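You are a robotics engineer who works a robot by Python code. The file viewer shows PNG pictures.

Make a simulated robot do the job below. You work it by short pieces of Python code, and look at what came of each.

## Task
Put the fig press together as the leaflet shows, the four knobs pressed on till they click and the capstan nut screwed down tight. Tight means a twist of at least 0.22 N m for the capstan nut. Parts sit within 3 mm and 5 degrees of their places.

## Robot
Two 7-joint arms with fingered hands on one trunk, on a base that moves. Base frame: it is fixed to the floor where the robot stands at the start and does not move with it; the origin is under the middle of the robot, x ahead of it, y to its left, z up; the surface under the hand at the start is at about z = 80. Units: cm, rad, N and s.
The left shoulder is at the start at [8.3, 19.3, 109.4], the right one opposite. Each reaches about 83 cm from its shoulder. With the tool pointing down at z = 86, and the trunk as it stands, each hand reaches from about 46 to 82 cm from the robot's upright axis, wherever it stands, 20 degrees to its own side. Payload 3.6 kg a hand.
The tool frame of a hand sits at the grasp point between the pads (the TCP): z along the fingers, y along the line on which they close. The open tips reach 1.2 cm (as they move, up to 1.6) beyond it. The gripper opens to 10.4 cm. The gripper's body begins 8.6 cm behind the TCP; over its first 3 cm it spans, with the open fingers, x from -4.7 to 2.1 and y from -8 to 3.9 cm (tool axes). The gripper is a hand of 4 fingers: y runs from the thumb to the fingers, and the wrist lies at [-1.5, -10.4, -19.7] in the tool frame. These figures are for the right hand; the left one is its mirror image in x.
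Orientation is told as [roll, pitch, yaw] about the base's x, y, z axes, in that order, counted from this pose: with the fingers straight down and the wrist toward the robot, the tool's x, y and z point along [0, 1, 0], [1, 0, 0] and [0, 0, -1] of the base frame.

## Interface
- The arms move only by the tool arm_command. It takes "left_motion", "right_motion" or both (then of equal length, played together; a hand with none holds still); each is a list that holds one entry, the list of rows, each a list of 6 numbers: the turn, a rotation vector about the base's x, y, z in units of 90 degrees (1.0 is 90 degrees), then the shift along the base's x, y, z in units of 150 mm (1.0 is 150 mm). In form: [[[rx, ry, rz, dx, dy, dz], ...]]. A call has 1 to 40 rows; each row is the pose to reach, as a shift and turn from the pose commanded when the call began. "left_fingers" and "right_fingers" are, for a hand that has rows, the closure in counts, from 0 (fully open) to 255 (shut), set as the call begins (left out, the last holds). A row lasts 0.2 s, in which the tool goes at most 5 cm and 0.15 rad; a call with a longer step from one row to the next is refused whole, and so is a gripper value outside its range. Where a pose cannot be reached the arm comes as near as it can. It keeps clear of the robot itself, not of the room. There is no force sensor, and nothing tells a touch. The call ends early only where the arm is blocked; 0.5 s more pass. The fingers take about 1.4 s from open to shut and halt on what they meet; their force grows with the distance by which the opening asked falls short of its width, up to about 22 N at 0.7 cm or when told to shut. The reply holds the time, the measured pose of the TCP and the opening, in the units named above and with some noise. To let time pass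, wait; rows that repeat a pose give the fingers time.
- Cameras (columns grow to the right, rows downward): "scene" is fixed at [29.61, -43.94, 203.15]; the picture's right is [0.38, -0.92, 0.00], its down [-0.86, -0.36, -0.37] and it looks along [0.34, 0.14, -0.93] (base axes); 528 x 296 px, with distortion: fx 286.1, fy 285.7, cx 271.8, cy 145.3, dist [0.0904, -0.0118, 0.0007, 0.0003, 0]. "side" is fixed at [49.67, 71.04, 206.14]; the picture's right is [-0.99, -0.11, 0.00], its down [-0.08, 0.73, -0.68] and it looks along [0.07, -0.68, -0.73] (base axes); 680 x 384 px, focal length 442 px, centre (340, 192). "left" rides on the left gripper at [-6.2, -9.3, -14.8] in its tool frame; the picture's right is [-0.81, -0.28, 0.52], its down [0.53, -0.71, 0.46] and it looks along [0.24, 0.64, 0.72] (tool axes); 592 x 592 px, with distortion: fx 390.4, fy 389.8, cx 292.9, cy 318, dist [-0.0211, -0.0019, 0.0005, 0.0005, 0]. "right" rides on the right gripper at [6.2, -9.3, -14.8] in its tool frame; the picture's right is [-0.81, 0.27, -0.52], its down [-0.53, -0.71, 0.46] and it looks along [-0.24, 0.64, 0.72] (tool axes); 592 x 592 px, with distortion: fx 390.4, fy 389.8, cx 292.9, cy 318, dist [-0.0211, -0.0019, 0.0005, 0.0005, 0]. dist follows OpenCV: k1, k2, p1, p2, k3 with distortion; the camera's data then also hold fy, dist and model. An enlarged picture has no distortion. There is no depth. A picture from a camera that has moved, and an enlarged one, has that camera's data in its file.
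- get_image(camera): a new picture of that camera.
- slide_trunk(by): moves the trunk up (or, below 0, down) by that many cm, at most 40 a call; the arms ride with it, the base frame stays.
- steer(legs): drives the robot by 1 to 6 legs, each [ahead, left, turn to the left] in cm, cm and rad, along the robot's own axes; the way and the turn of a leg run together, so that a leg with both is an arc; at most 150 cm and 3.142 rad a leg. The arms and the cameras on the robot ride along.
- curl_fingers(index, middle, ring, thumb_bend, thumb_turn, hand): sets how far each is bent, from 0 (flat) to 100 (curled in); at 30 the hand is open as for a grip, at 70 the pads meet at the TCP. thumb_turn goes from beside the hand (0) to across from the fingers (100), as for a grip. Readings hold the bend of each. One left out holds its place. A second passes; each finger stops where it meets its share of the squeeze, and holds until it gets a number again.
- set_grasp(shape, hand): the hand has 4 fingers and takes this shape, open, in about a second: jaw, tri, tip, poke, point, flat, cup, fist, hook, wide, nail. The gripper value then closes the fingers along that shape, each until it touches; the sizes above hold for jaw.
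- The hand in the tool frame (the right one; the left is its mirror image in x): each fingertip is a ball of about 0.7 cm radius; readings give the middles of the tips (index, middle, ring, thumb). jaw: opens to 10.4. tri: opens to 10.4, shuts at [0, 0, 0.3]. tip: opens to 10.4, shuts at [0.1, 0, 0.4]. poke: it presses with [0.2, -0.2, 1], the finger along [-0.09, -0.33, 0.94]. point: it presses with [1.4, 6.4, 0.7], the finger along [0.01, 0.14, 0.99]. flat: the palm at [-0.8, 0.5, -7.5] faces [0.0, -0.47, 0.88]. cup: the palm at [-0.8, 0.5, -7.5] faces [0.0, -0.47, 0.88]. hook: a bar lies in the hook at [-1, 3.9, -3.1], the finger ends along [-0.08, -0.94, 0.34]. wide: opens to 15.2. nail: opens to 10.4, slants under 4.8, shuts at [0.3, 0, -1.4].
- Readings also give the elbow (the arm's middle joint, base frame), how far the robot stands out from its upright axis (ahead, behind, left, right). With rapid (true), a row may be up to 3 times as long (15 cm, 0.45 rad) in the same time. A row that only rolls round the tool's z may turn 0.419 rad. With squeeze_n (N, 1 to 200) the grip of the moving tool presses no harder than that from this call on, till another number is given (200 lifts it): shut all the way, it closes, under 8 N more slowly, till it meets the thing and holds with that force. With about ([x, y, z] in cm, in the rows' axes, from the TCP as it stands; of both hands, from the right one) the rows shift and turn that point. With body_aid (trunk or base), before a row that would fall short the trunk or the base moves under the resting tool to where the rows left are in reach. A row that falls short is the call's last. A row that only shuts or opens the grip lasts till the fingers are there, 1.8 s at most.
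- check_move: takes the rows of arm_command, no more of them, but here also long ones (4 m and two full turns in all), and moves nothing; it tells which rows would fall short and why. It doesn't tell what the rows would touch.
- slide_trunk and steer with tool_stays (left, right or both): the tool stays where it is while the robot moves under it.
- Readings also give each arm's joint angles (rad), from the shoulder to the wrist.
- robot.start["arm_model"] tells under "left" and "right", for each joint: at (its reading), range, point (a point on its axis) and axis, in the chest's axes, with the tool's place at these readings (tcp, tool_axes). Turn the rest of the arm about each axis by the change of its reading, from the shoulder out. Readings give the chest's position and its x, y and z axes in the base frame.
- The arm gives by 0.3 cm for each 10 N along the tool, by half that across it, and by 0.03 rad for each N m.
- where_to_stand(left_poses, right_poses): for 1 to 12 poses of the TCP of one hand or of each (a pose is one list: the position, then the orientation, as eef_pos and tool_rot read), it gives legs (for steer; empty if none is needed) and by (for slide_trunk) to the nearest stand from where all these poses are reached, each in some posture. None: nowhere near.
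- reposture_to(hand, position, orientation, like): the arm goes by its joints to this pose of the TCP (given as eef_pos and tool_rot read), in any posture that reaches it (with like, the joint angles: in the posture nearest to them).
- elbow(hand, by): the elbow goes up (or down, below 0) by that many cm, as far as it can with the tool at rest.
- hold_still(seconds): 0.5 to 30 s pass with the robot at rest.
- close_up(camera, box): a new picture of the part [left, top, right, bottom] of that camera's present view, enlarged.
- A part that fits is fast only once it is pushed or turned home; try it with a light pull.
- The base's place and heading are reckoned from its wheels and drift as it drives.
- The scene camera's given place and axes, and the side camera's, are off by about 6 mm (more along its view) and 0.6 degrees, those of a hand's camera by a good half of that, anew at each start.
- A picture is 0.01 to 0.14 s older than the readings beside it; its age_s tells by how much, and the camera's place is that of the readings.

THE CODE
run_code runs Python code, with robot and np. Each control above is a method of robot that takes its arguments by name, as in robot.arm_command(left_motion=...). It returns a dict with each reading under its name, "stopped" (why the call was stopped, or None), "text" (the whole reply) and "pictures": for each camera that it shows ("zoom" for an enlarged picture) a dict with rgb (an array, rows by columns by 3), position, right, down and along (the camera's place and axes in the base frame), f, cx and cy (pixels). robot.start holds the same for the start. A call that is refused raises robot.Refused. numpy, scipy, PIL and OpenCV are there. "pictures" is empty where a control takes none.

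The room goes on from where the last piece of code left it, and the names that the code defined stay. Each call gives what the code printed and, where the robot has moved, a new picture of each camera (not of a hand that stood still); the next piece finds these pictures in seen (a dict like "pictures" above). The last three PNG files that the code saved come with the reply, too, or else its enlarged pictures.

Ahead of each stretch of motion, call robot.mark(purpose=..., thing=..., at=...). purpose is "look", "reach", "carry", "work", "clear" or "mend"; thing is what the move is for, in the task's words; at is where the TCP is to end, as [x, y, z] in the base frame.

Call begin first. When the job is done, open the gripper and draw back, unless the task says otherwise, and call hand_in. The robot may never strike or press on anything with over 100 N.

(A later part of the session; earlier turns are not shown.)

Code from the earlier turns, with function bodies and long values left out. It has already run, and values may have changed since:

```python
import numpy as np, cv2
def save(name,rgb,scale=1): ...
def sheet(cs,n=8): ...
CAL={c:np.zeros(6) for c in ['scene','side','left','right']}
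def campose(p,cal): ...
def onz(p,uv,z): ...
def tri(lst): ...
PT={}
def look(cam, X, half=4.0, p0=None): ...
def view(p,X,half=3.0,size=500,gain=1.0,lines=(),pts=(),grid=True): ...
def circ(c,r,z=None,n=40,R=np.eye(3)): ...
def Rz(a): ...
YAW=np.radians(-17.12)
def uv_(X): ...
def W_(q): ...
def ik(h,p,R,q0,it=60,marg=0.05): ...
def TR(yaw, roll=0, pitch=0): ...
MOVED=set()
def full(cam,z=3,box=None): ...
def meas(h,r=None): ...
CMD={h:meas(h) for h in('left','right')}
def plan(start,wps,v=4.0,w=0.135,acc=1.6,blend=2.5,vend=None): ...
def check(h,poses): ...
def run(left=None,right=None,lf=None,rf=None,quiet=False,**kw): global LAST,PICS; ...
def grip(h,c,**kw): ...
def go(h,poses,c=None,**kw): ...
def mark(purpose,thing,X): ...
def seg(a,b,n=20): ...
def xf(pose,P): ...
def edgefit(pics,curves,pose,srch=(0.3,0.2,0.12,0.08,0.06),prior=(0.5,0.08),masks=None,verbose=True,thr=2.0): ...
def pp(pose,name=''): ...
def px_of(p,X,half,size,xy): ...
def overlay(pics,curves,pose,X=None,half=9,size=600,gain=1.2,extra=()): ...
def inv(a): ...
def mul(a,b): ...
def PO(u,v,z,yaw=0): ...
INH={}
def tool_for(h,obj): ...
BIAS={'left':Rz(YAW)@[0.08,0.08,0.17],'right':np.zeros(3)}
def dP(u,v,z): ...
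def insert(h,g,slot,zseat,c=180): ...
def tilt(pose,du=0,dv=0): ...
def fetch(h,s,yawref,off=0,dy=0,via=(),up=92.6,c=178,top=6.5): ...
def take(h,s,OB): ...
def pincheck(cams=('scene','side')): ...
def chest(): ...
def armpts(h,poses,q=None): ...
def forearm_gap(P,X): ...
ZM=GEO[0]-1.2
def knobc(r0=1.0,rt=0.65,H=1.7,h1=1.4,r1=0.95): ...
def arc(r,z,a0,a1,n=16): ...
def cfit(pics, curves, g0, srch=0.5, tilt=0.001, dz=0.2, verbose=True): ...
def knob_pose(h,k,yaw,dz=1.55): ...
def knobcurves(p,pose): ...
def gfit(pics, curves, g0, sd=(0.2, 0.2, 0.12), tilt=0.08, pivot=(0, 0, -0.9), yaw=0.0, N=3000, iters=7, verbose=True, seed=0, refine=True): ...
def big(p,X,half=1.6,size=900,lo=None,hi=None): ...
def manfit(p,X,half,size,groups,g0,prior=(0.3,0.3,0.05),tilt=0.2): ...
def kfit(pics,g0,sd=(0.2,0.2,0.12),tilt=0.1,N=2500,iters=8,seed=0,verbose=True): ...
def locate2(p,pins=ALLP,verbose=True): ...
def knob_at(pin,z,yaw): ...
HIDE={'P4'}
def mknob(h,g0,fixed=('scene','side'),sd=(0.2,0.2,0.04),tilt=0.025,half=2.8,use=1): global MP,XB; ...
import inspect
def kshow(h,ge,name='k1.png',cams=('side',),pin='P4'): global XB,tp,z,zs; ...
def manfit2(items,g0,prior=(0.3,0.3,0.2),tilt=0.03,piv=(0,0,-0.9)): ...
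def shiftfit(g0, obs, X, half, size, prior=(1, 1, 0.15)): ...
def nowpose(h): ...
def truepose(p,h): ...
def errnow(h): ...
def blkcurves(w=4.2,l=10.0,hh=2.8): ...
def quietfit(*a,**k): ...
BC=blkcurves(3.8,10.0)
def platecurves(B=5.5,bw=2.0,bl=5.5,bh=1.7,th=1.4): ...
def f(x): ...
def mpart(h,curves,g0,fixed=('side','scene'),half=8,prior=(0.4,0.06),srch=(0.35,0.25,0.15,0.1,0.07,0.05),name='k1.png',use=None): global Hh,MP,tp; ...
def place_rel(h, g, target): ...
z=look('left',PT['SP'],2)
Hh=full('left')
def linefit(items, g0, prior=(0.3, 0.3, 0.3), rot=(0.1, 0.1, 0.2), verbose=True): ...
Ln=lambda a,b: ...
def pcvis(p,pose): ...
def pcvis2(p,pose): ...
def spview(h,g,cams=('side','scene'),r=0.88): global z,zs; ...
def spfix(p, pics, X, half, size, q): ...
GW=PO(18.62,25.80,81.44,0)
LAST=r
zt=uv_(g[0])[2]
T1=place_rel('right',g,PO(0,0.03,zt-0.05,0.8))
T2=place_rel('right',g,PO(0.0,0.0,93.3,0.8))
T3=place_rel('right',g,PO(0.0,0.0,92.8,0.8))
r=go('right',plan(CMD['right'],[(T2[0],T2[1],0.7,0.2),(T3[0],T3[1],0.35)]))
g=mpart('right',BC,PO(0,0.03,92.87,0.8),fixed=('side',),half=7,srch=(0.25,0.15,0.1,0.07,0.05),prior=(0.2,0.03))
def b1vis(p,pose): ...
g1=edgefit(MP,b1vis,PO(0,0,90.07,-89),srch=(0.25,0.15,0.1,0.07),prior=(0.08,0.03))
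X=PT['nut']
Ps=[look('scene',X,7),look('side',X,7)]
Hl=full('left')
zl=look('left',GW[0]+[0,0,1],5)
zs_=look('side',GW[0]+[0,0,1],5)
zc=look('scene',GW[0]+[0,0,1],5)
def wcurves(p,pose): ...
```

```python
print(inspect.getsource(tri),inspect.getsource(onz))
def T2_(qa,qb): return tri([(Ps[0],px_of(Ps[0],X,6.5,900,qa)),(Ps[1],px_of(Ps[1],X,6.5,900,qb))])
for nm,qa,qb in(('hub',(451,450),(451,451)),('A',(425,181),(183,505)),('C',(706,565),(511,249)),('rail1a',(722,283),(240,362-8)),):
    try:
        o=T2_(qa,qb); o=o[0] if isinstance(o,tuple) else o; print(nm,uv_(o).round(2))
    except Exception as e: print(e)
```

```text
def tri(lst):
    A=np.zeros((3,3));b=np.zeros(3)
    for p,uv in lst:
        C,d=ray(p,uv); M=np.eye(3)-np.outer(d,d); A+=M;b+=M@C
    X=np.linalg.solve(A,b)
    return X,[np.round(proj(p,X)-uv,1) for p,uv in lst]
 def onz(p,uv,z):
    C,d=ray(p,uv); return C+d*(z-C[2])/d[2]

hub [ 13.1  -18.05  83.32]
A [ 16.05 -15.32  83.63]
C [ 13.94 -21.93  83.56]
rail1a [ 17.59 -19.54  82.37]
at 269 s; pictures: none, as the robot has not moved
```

```python
print(uv_(onz(Ps[0],px_of(Ps[0],X,6.5,900,(215,584)),83.6)).round(2))
for q in((722,283),(628,402),(829,364),(738,484)): print('rail',uv_(onz(Ps[0],px_of(Ps[0],X,6.5,900,q),82.35)).round(2))
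NH=2.2
def nutcurves(p,pose,arms=True):
    C=pose[1].T@(campose(p,CAL[p['cam']]+p.get('dv',0))[0]-pose[0])
    out=[circ([0,0,0],1.36,n=48)[:-1],circ([0,0,0],0.62,n=24)[:-1]]
    for k in range(3):
        Rk=Rz(k*2*np.pi/3); c=Rk@np.array([4.0,0,0]); az=np.arctan2(C[1]-c[1],C[0]-c[0])
        out+=[circ(c+[0,0,0.28],0.45,n=16)[:-1],circ(c+[0,0,0.05],0.72,n=24)[:-1],arc(0.72,-1.45,az-1.3,az+1.3,10)+c]
    return out
GN=PO(13.1,-18.05,83.34,42.8)
g=edgefit(Ps,nutcurves,GN,srch=(0.15,0.1,0.07),prior=(0.1,0.01)); pp(g)
armm=lambda g:[xf(g,(Rz(k*2*np.pi/3)@np.array(seg([1.35,s*w_,z_],[3.35,s*w_,z_],4)).T).T) for k in range(3) for s in(1,-1) for w_,z_ in((0.5,-0.35),(0.5,-1.3))]
save('k1.png',np.hstack([view(p,X,6.5,900,1.5,grid=False,lines=[xf(g,c) for c in nutcurves(p,g)]+armm(g)) for p in Ps]))
```

```text
[  9.26 -16.67  83.6 ]
rail [ 18.01 -19.49  82.35]
rail [ 15.66 -19.52  82.35]
rail [ 18.01 -21.44  82.35]
rail [ 15.68 -21.49  82.35]
inliers ['scene 158/220', 'side 99/177'] sd [0.006 0.007 0.013] [0.23 0.23 0.11]
 pos [ 13.095 -18.03   83.348] yaw 41.63 up-axis lean deg (u,v) [0.49 0.08]
at 269 s; pictures: k1.png
```

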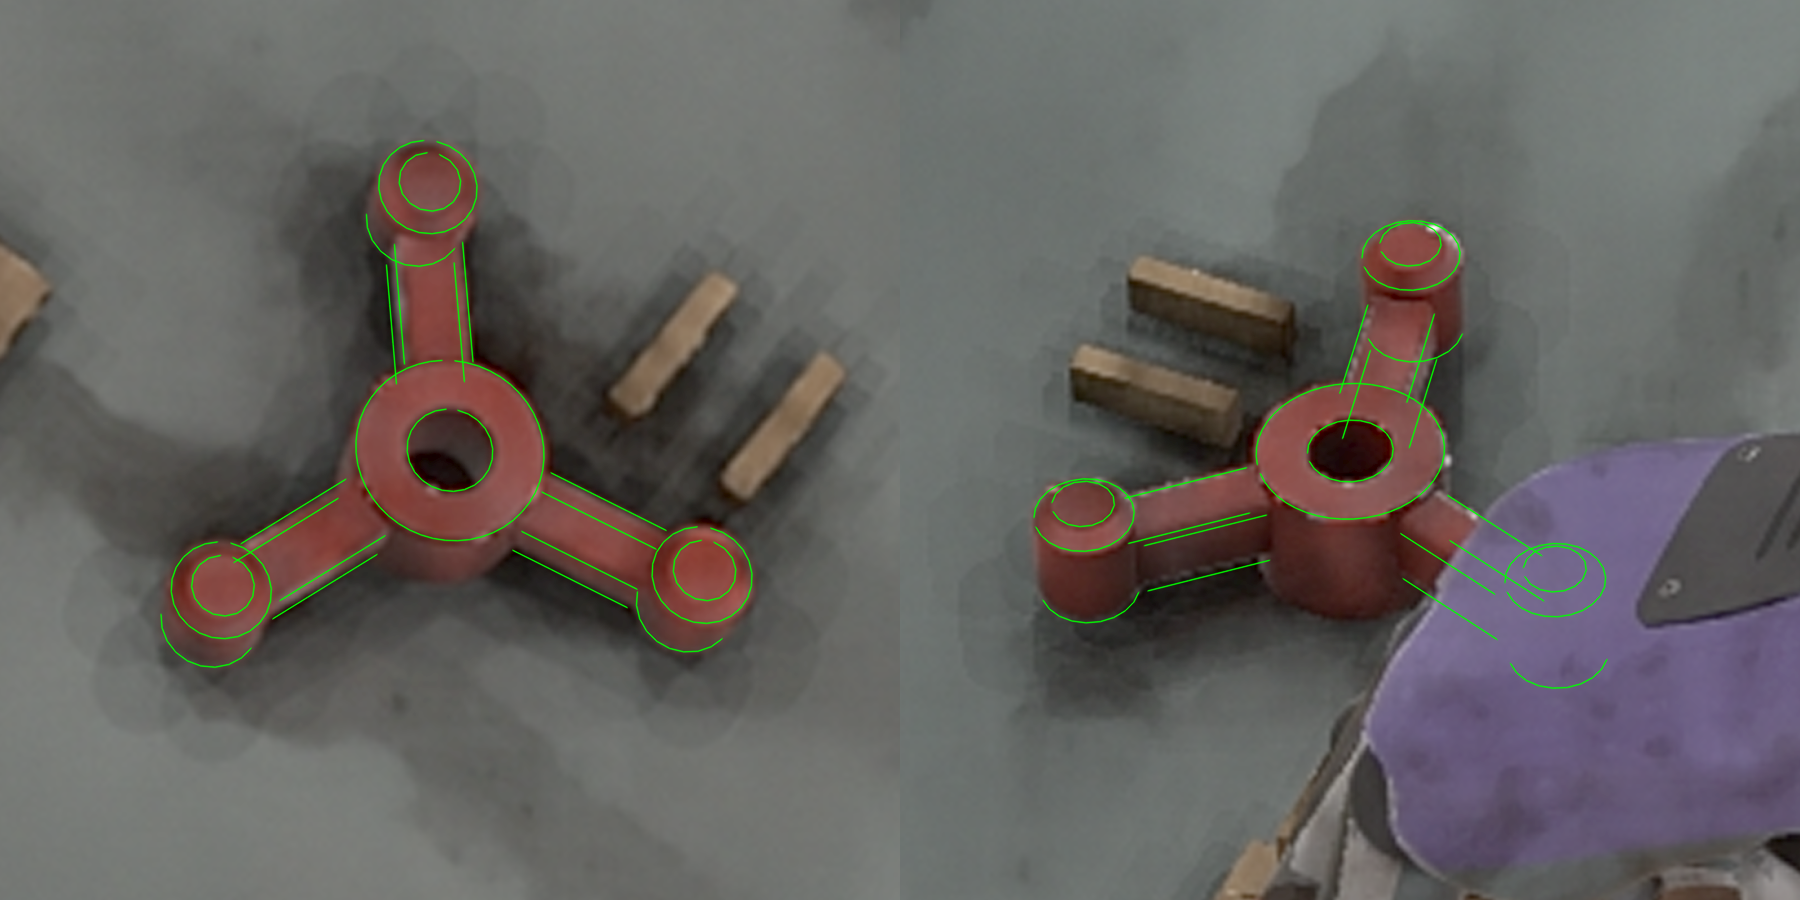

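```python
GN=PO(13.1,-18.04,83.34,41.8)
def nutcurves(p,pose):
    C=pose[1].T@(campose(p,CAL[p['cam']]+p.get('dv',0))[0]-pose[0])
    out=[circ([0,0,0],1.39,n=48)[:-1],circ([0,0,0],0.62,n=24)[:-1]]
    for k in range(3):
        Rk=Rz(k*2*np.pi/3); c=Rk@np.array([4.0,0,0]); az=np.arctan2(C[1]-c[1],C[0]-c[0])
        out+=[circ(c+[0,0,0.26],0.47,n=16)[:-1],circ(c+[0,0,0.03],0.73,n=24)[:-1],arc(0.73,-1.36,az-1.3,az+1.3,10)+c]
    return out
yawn=101.8; dn=dP(np.cos(np.radians(yawn)),np.sin(np.radians(yawn)),0)
Xn=GN[0]-1.72*dn+[0,0,-0.35]; print(uv_(Xn))
p0,R=CMD['right']
for pitch in(0,):
    Rn=TR(yawn,0,pitch)
    Pr=plan(CMD['right'],[(p0+dP(0,0,5.5),R),(W_([8,-13,97]),TR(55)),(Xn+[0,0,5],Rn),(Xn,Rn)],w=0.14)
    print(len(Pr),check('right',Pr))
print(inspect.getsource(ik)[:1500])
```

```text
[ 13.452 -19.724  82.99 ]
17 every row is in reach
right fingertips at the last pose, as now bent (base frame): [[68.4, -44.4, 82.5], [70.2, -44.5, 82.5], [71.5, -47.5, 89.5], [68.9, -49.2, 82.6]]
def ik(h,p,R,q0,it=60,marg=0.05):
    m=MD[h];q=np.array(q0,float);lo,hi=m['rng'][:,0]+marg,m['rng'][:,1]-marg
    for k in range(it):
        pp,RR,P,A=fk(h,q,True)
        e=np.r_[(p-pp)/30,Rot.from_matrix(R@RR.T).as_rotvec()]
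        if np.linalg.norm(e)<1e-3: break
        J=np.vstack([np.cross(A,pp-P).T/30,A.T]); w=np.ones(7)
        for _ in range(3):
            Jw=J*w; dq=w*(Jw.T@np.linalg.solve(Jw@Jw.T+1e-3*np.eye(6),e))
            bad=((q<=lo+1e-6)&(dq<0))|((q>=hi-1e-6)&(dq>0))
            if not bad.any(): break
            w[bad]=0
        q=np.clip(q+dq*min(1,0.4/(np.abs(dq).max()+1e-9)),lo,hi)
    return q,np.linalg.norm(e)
at 269 s; pictures: scene, side
```

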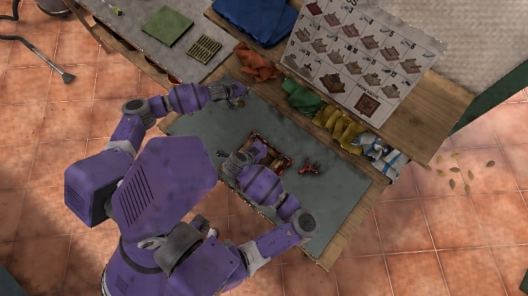

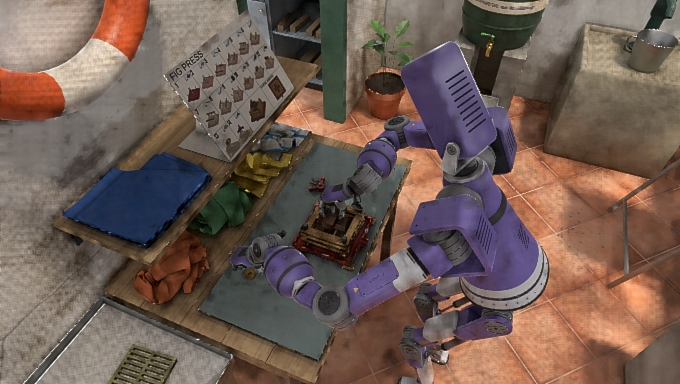

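```python
p0,R=CMD['right']
Rn=TR(yawn)
Pr=[(p0+dP(0,0,0.03),R),(p0+dP(0,0,0.1),R)]+plan((p0+dP(0,0,0.1),R),[(p0+dP(0,-0.3,6.0),R,2.5,1.5),(W_([8,-13,97]),TR(55),4,5),(Xn+[0,0,4.5],Rn,3.5)],w=0.14,acc=1.8)
p0,R=CMD['left']
Xl=W_([18.68,25.92,uv_(p0)[2]-3.3])
Pl=[CMD['left']]*(len(Pr)-7)+plan(CMD['left'],[(np.r_[Xl[:2],Xl[2]+1.5],R,0.8,0.5),(Xl,R,0.6)])
print(len(Pr),len(Pl))
mark('reach','washer',Xl)
r=run(right=Pr,left=Pl,rf=72); errnow('left'); errnow('right'); print(r['left_fingertips'],r['right_fingertips'],r['right_width'])
Hl=full('left'); locate2(Hl)
zl=look('left',GW[0]+[0,0,0.5],5); zl['dv']=Hl.get('dv',0); zs_=look('side',GW[0]+[0,0,0.5],5); zc=look('scene',GW[0]+[0,0,0.5],5)
tw=[np.array(t)@meas('left')[1].T+meas('left')[0] for t in r['left_fingertips']]; print([uv_(t).round(2) for t in tw])
save('k2.png',np.hstack([view(p,GW[0]+[0,0,0.5],4.5,640,1.6,grid=False,lines=[xf(GW,c) for c in wcurves(p,GW)],pts=[tw[0],tw[3]]) for p in(zl,zs_,zc)]))
```

```text
19 17
left n=19 t=273.8 pos(press) [18.72 25.97 80.78] err [0.04 0.05 0.24] rot err mrad [-5. -3. -3.] w 4.73 q [ 1.32  0.73 -1.14  1.28  0.74 -0.83  0.65]
right n=19 t=273.8 pos(press) [ 13.37 -19.6   87.34] err [-0.08  0.12 -0.15] rot err mrad [ 3. -1.  4.] w 7.65 q [ 1.6   0.5  -1.18  0.72  1.86 -1.49 -1.68]
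NOTE ["left joints allow a turn about the tool's z of: [1.047, -1.571]", "right joints allow a turn about the tool's z of: [4.014, -0.175]"]
left err now [-0.05 -0.02  0.27]
right err now [-0.   -0.03 -0.26]
[[-0.12, 3.01, -1.41], [0.92, -0.36, -4.66], [2.53, -0.71, -5.62], [-0.16, -3.17, -1.32]] [[0.89, 4.4, 0.41], [-0.92, 4.45, 0.4], [-2.49, -0.66, -5.64], [0.0, -4.64, 0.3]] 7.65
[array([21.73, 25.84, 82.2 ]), array([18.35, 26.91, 85.43]), array([18.  , 28.53, 86.39]), array([15.55, 25.82, 82.09])]
at 274 s; pictures: scene, right, left, side, k2.png
```

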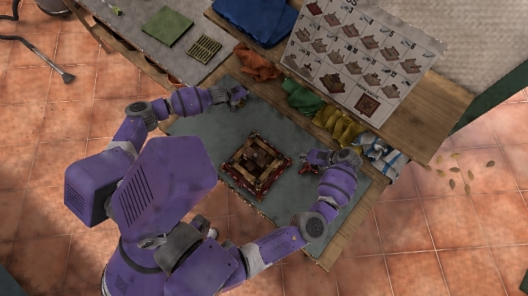

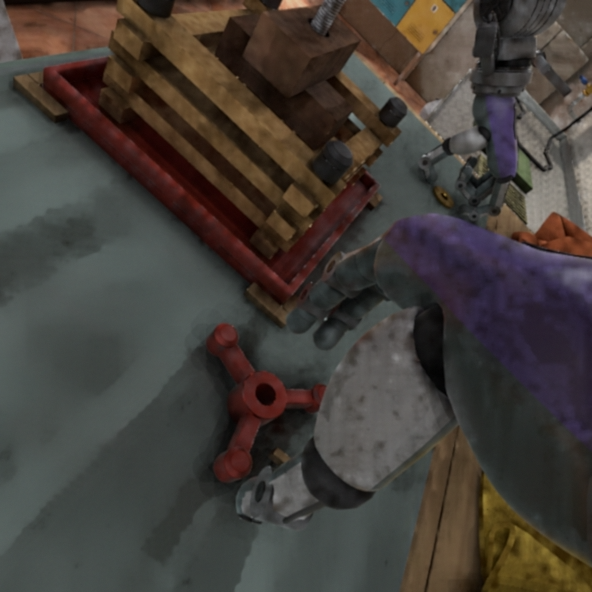

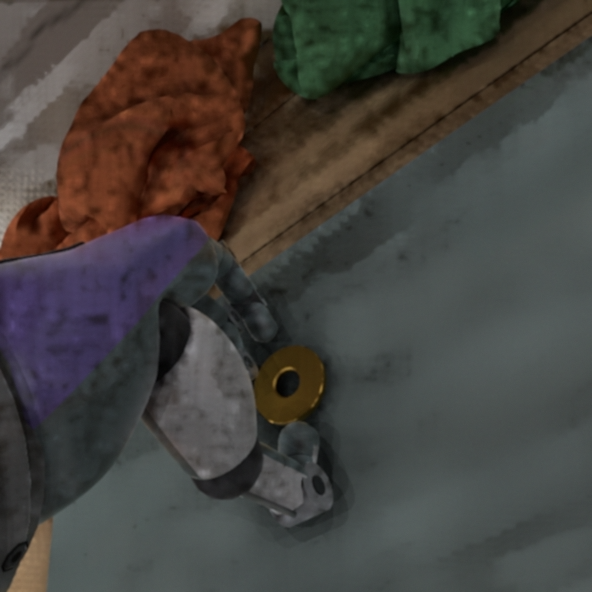

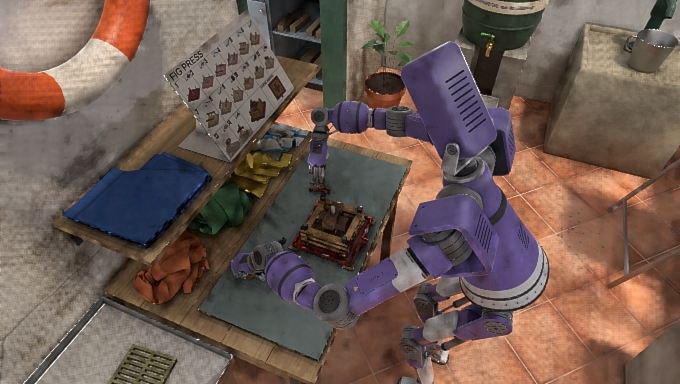

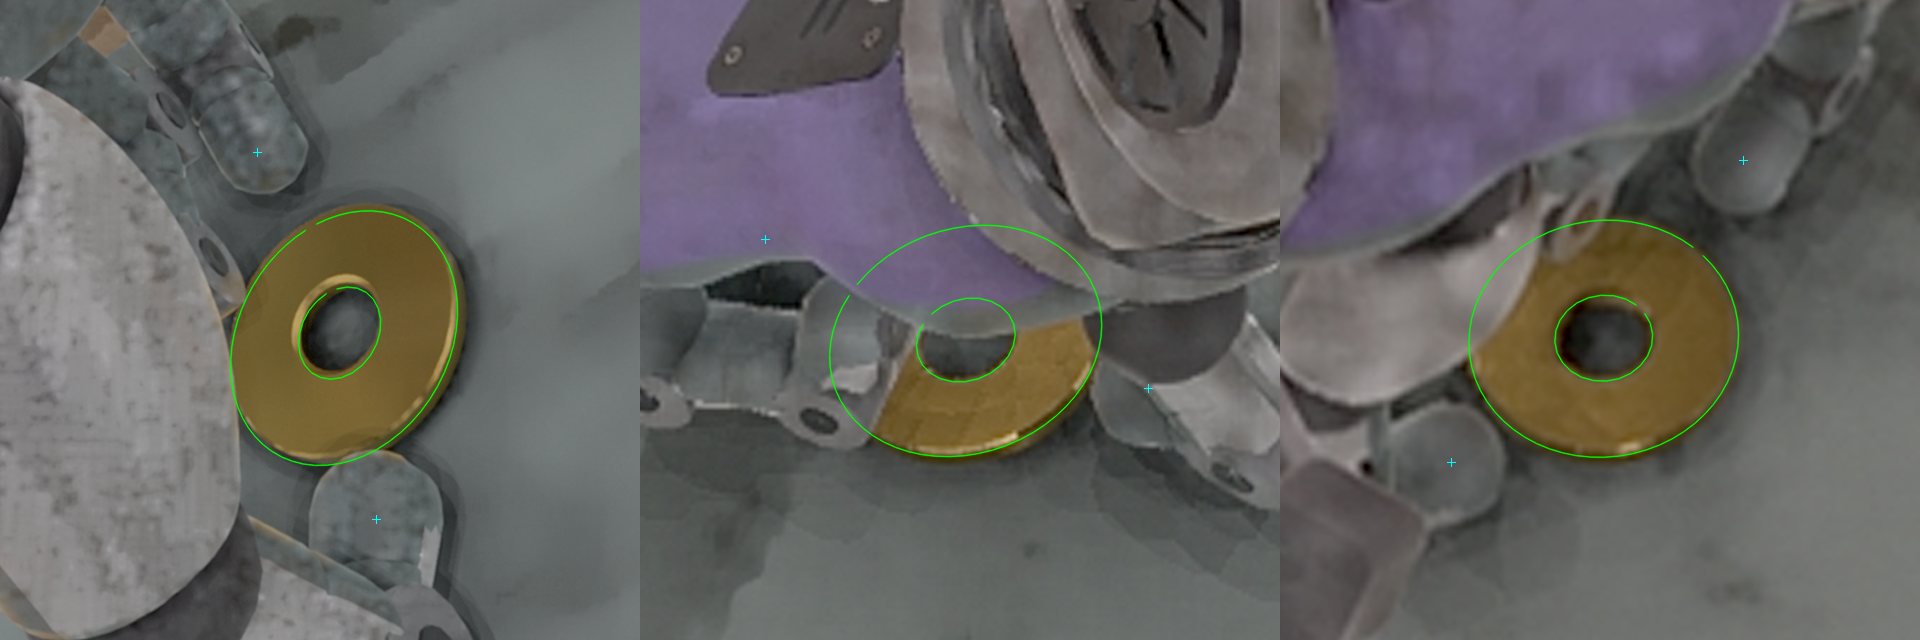

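```python
Hr=full('right'); locate2(Hr)
zr=look('right',GW[0]+[0,0,1],5); zr['dv']=Hr.get('dv',0)
gm_=[seg(W_([13,25.8,ZM]),W_([24,25.8,ZM]),4)]
save('k1.png',view(zr,GW[0]+[0,0,1],5.5,1000,1.8,grid=False,lines=gm_+[xf(GW,c) for c in wcurves(zr,GW)],pts=[tw[0],tw[3]]))
```

```text
landmarks {'nut': 0.2} dv [ 0.01 -0.14  0.03] [1.3 0.1 0.1]
cage edges 144/176 dv [ 0.   -0.14  0.05] [1.4 0.3 0.1]
at 274 s; pictures: k1.png
```

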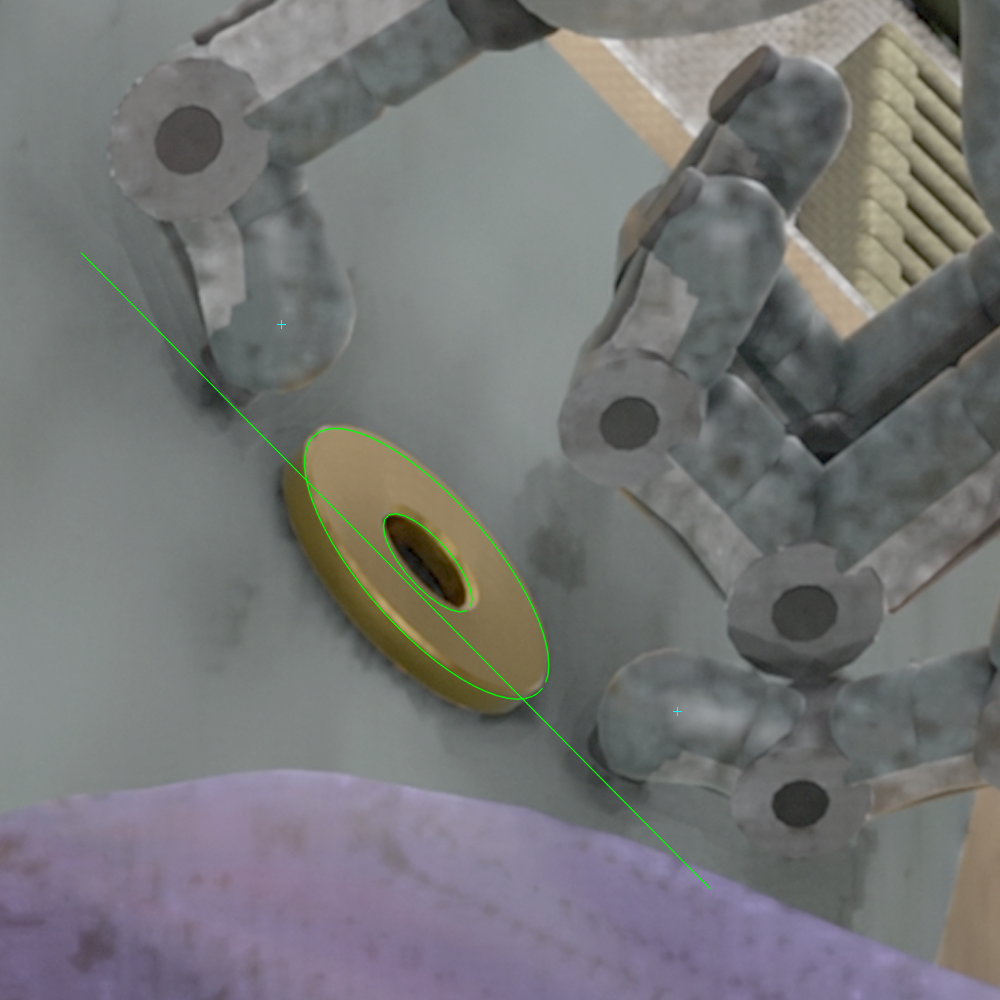

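```python
p0,R=CMD['left']
mark('reach','washer',p0+dP(0,0,-0.25))
r=go('left',[(p0+dP(0,0,-0.25),R)]); errnow('left')
r=grip('left',255,squeeze_n=5); print(r['left_fingertips']); errnow('left')
zr=look('right',GW[0]+[0,0,1],5); zr['dv']=Hr.get('dv',0)
zl=look('left',GW[0]+[0,0,0.5],5)
save('k1.png',np.hstack([view(p,GW[0]+[0,0,0.5],4,900,1.8,grid=False,lines=gm_+[xf(GW,c) for c in wcurves(zr,GW)]) for p in(zr,zl)]))
```

```text
left n=1 t=274.3 pos(press) [18.65 26.07 80.65] err [-0.03  0.15  0.36] rot err mrad [-6. -2. -2.] w 4.73 q [ 1.32  0.73 -1.14  1.27  0.74 -0.83  0.65]
NOTE ["left joints allow a turn about the tool's z of: [1.047, -1.571]"]
left err now [0.02 0.13 0.26]
left n=1 t=275.6 pos(press) [18.64 25.96 80.52] err [-0.04  0.04  0.23] rot err mrad [-4. -1. -2.] w 3.3 q [ 1.32  0.73 -1.14  1.27  0.74 -0.83  0.65]
NOTE ["left joints allow a turn about the tool's z of: [1.047, -1.571]"]
[[-0.16, 2.18, -1.41], [0.88, -0.35, -5.07], [2.56, -0.65, -5.88], [-0.11, -2.5, -1.52]]
left err now [0.   0.09 0.19]
at 276 s; pictures: scene, left, side, k1.png
```

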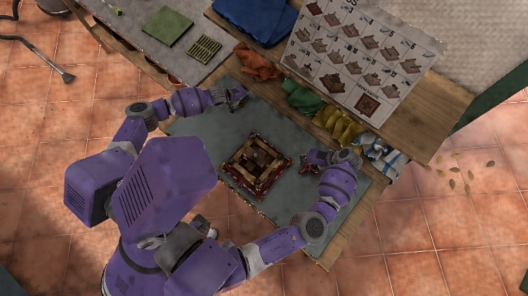

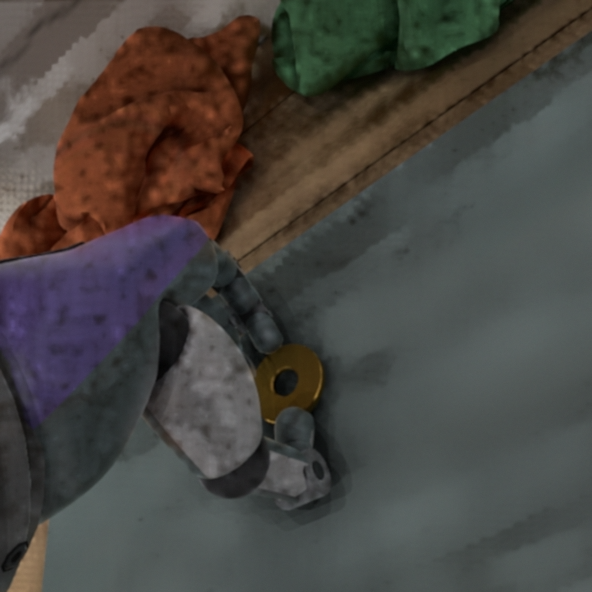

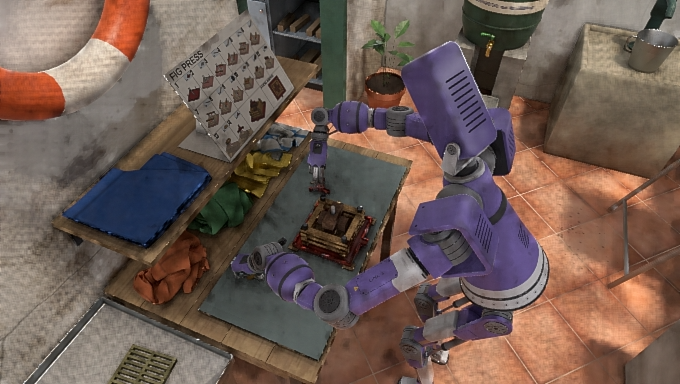

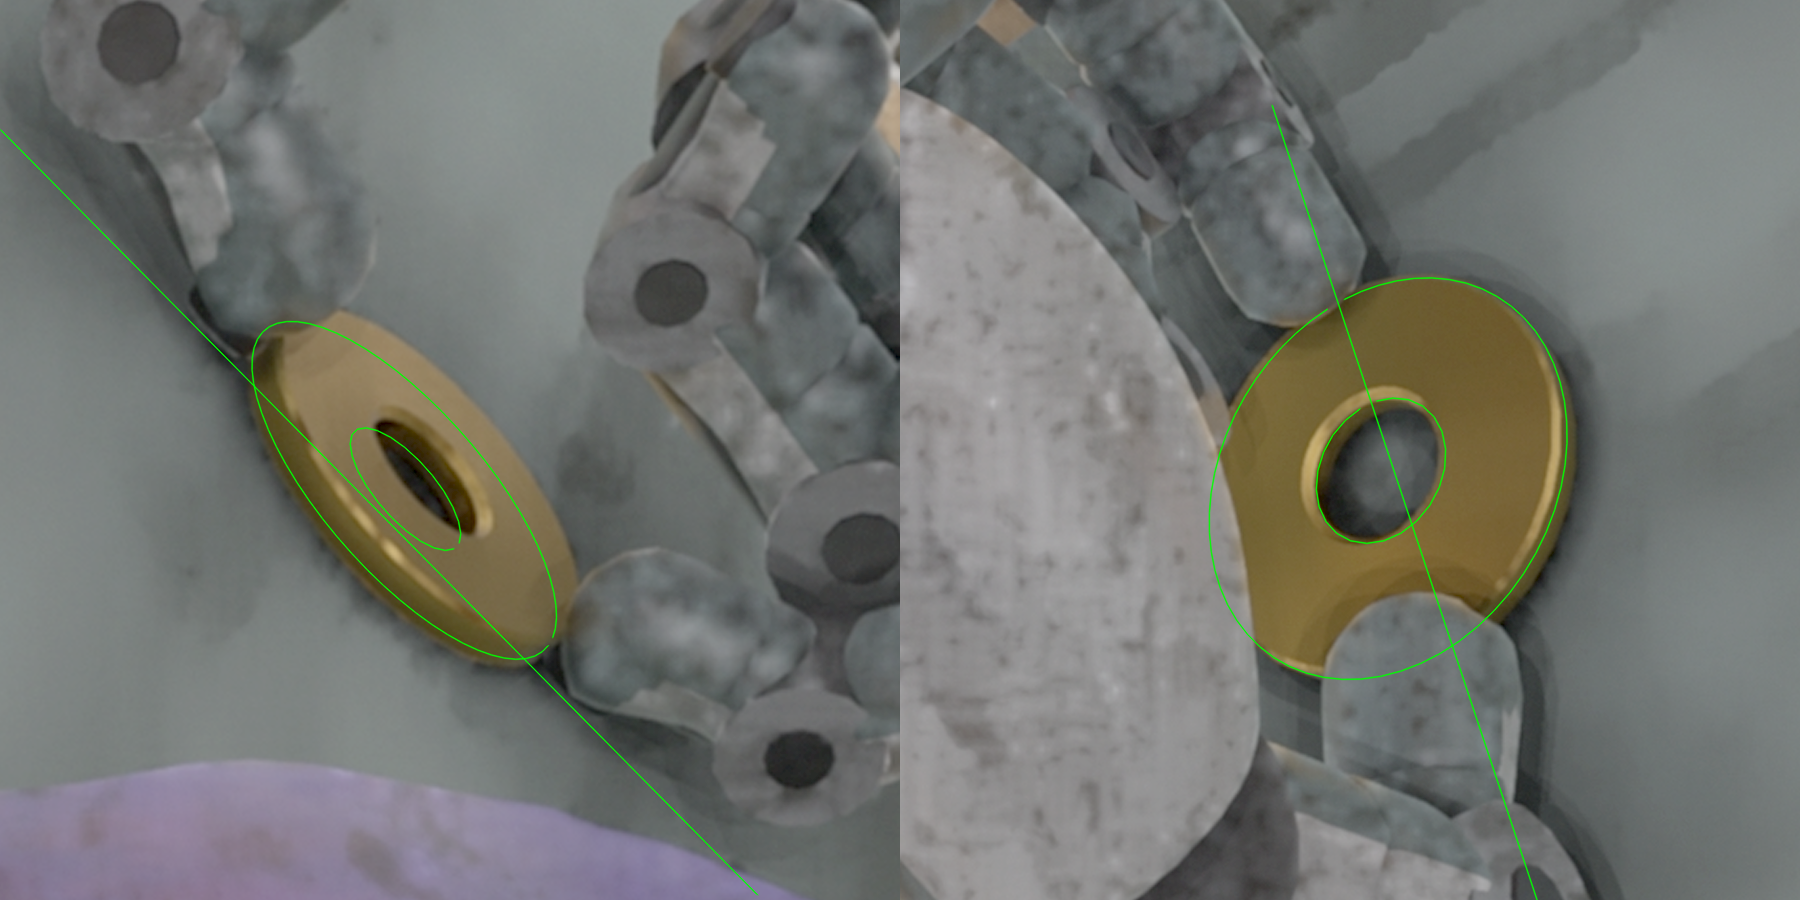

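```python
MOVED.add('wash')
p0,R=CMD['left']
mark('carry','washer',W_([0,0,92.3]))
r=go('left',[(p0+dP(0,0,z_),R) for z_ in(0.4,1.1,1.9,2.7)]); errnow('left'); print(r['left_fingertips'])
Hr=full('right'); locate2(Hr)
X=GW[0]+[0,0,2.7]
zr=look('right',X,4); zr['dv']=Hr.get('dv',0); zl=look('left',X,4); zc=look('scene',X,4)
g=edgefit([zl,zr,zc],wcurves,(X,GW[1]),srch=(0.3,0.2,0.12,0.08,0.06),prior=(0.3,0.05)); pp(g)
save('k1.png',sheet(overlay([zl,zr,zc],wcurves,g,half=3.5,size=640),3))
```

```text
left n=4 t=276.9 pos(press) [18.63 25.99 83.13] err [-0.05  0.07  0.14] rot err mrad [-4. -1. -2.] w 3.19 q [ 1.35  0.76 -1.12  1.34  0.76 -0.89  0.65]
NOTE ["left joints allow a turn about the tool's z of: [1.047, -1.571]"]
left err now [-0.09  0.13  0.1 ]
[[-0.18, 2.33, -1.47], [0.87, -0.3, -5.55], [2.45, -0.56, -6.3], [-0.11, -2.5, -1.52]]
landmarks {'nut': 0.2} dv [-0.16 -0.08  0.  ] [ 0.7 -1.4  0.3]
cage edges 142/177 dv [-0.18 -0.06  0.02] [ 2.1 -1.3 -0.7]
inliers ['left 48/72', 'right 45/82', 'scene 39/78'] sd [0.006 0.006 0.005] [0.18 0.2  1.44]
 pos [18.567 25.788 84.003] yaw 2.75 up-axis lean deg (u,v) [0.15 0.38]
at 277 s; pictures: scene, left, side, k1.png
```

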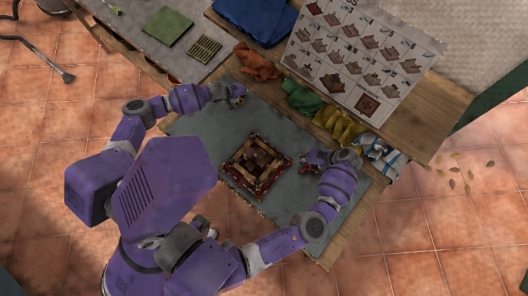

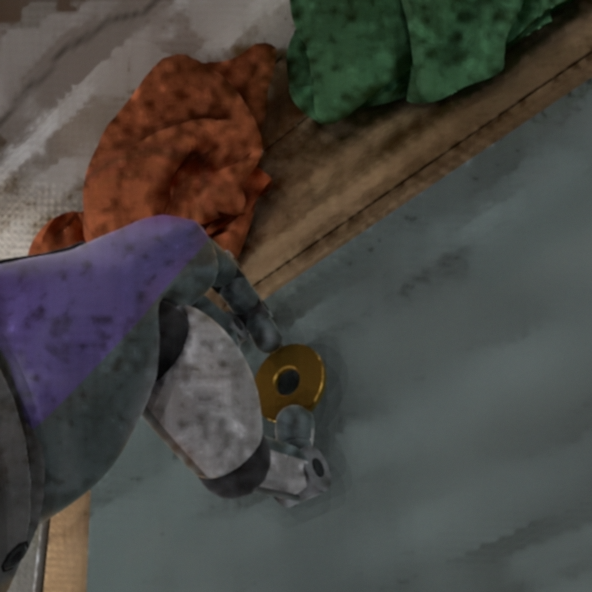

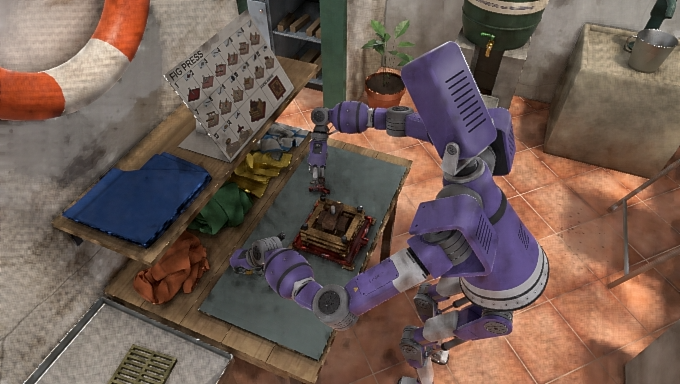

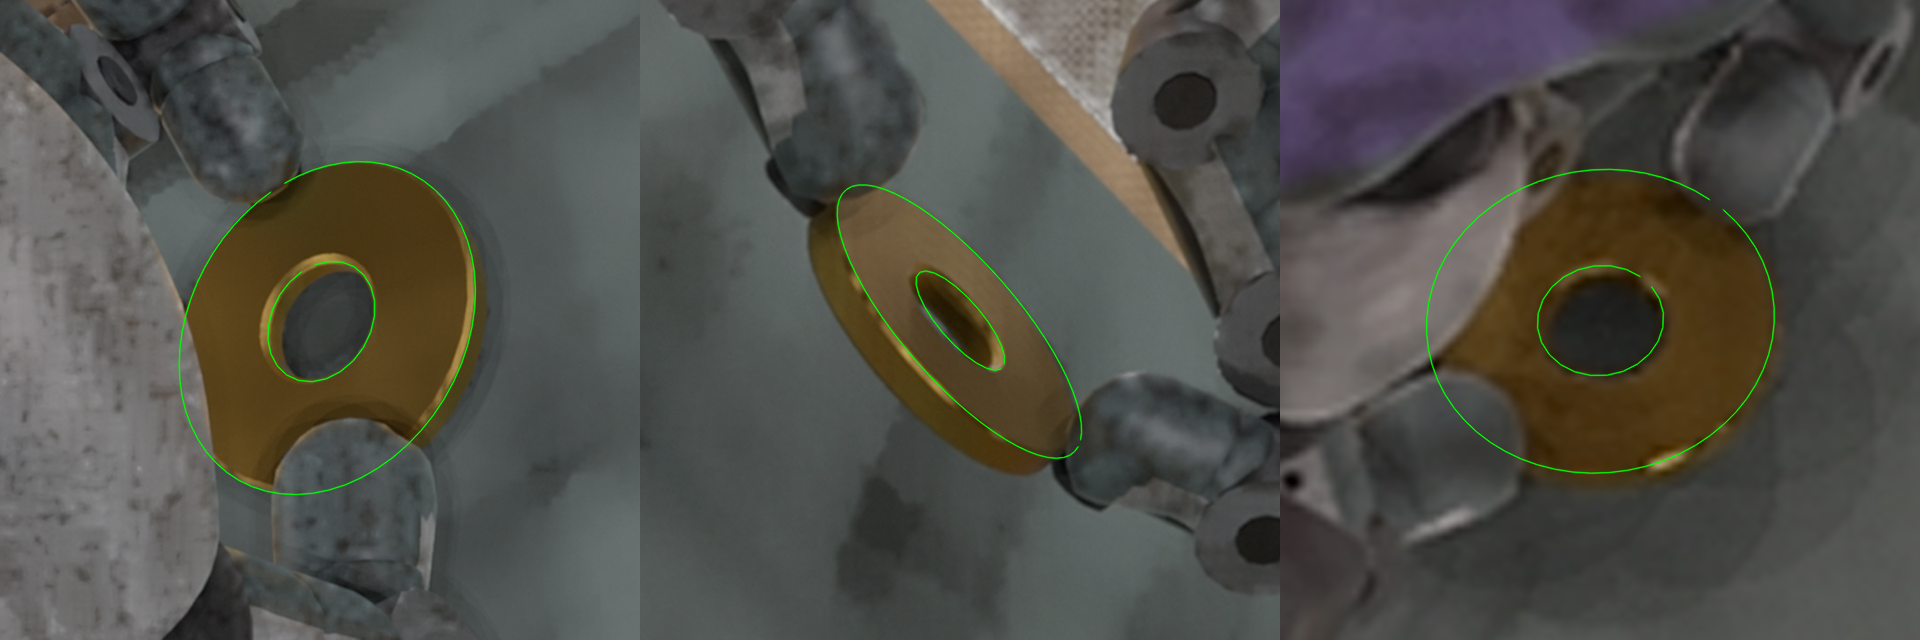

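```python
gn=edgefit([Hr],nutcurves,GN,srch=(0.2,0.12,0.08,0.06),prior=(0.2,0.01)); pp(gn)
tpr=truepose(Hr,'right'); BIAS['right']=tpr[0]-CMD['right'][0]; print((BIAS['right']@Rz(YAW)).round(2))
gw=(g[0],Rz(YAW)); INH['left']=mul(inv(CMD['left']),gw); print(INH['left'][0].round(2))
T=tool_for('left',PO(0,0.03,96.85,0))
p0,R=CMD['left']
Pl=plan(CMD['left'],[(p0+dP(-1.0,-1.2,7),R,1.6,4),(W_([7,10,98.5]),R,2.4,5),(T[0]+dP(0.2,0.3,1.3),R,2.0,1.0),(T[0],R,0.7)],acc=0.8)
Xn=GN[0]-1.72*dn+[0,0,-0.35]-BIAS['right']
Pr=plan(CMD['right'],[(Xn,Rn,0.9)])
print(len(Pl),len(Pr),check('left',Pl)[:30])
mark('carry','washer',T[0])
r=run(left=Pl,right=Pr); errnow('left'); errnow('right'); print(r['left_fingertips'])
HIDE.add('SP')
def mwash(g0,cams=('side','scene')):
    global Hh,MP
    Hh=full('left'); locate2(Hh); z=look('left',g0[0],3.5); z['dv']=Hh.get('dv',0); MP=[z]+[look(c,g0[0],3.5) for c in cams]
    g=edgefit(MP,wcurves,g0,srch=(0.25,0.15,0.1,0.07,0.05),prior=(0.3,0.05)); pp(g)
    L=[circ(PT['SP'],0.5),circ(PT['SP']-[0,0,0.1],0.6),circ(PT['SP']-[0,0,3.1],0.6)]
    save('k1.png',sheet(overlay(MP,wcurves,g,half=3,size=640,extra=L)+[view(p,g[0],3,640,1.7,grid=False) for p in MP],3))
    return g
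g=mwash(mul(CMD['left'],INH['left']))
```

```text
inliers ['right 138/204'] sd [0.009 0.011 0.023] [0.19 0.16 0.09]
 pos [ 13.076 -18.07   83.341] yaw 41.67 up-axis lean deg (u,v) [0.15 0.42]
[-0.15  0.19 -0.18]
[-0.13 -0.11 -1.01]
22 5 every row is in reach
left fin
left n=22 t=281.6 pos(press) [ 0.14  0.14 96.09] err [ 0.03 -0.02  0.25] rot err mrad [-4. -1. -2.] w 3.17 q [ 1.48  0.42 -1.26  2.16  0.54 -1.84  1.4 ]
right n=22 t=281.6 pos(press) [ 13.62 -19.79  83.  ] err [ 0.01  0.13 -0.17] rot err mrad [ 2. -2.  1.] w 7.65 q [ 1.57  0.4  -1.17  0.49  1.83 -1.47 -1.83]
NOTE ["left joints allow a turn about the tool's z of: [4.363, -1.396]", "right joints allow a turn about the tool's z of: [3.84, 0.0]"]
left err now [0.03 0.05 0.08]
right err now [ 0.05  0.09 -0.15]
[[-0.18, 2.33, -1.47], [0.92, -0.28, -5.73], [2.52, -0.56, -6.41], [-0.11, -2.5, -1.52]]
landmarks {'nut': 0.0} dv [-0. -0.  0.] [ 0.  -0.1 -0. ]
cage edges 126/169 dv [0.09 0.12 0.03] [ 5.  -2.7  0.3]
inliers ['left 48/75', 'side 15/30', 'scene 27/73'] sd [0.011 0.005 0.016] [0.45 0.3  2.77]
 pos [ 0.063 -0.042 96.773] yaw -0.02 up-axis lean deg (u,v) [-0.13 -0.28]
at 282 s; pictures: scene, right, left, side, k1.png
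```

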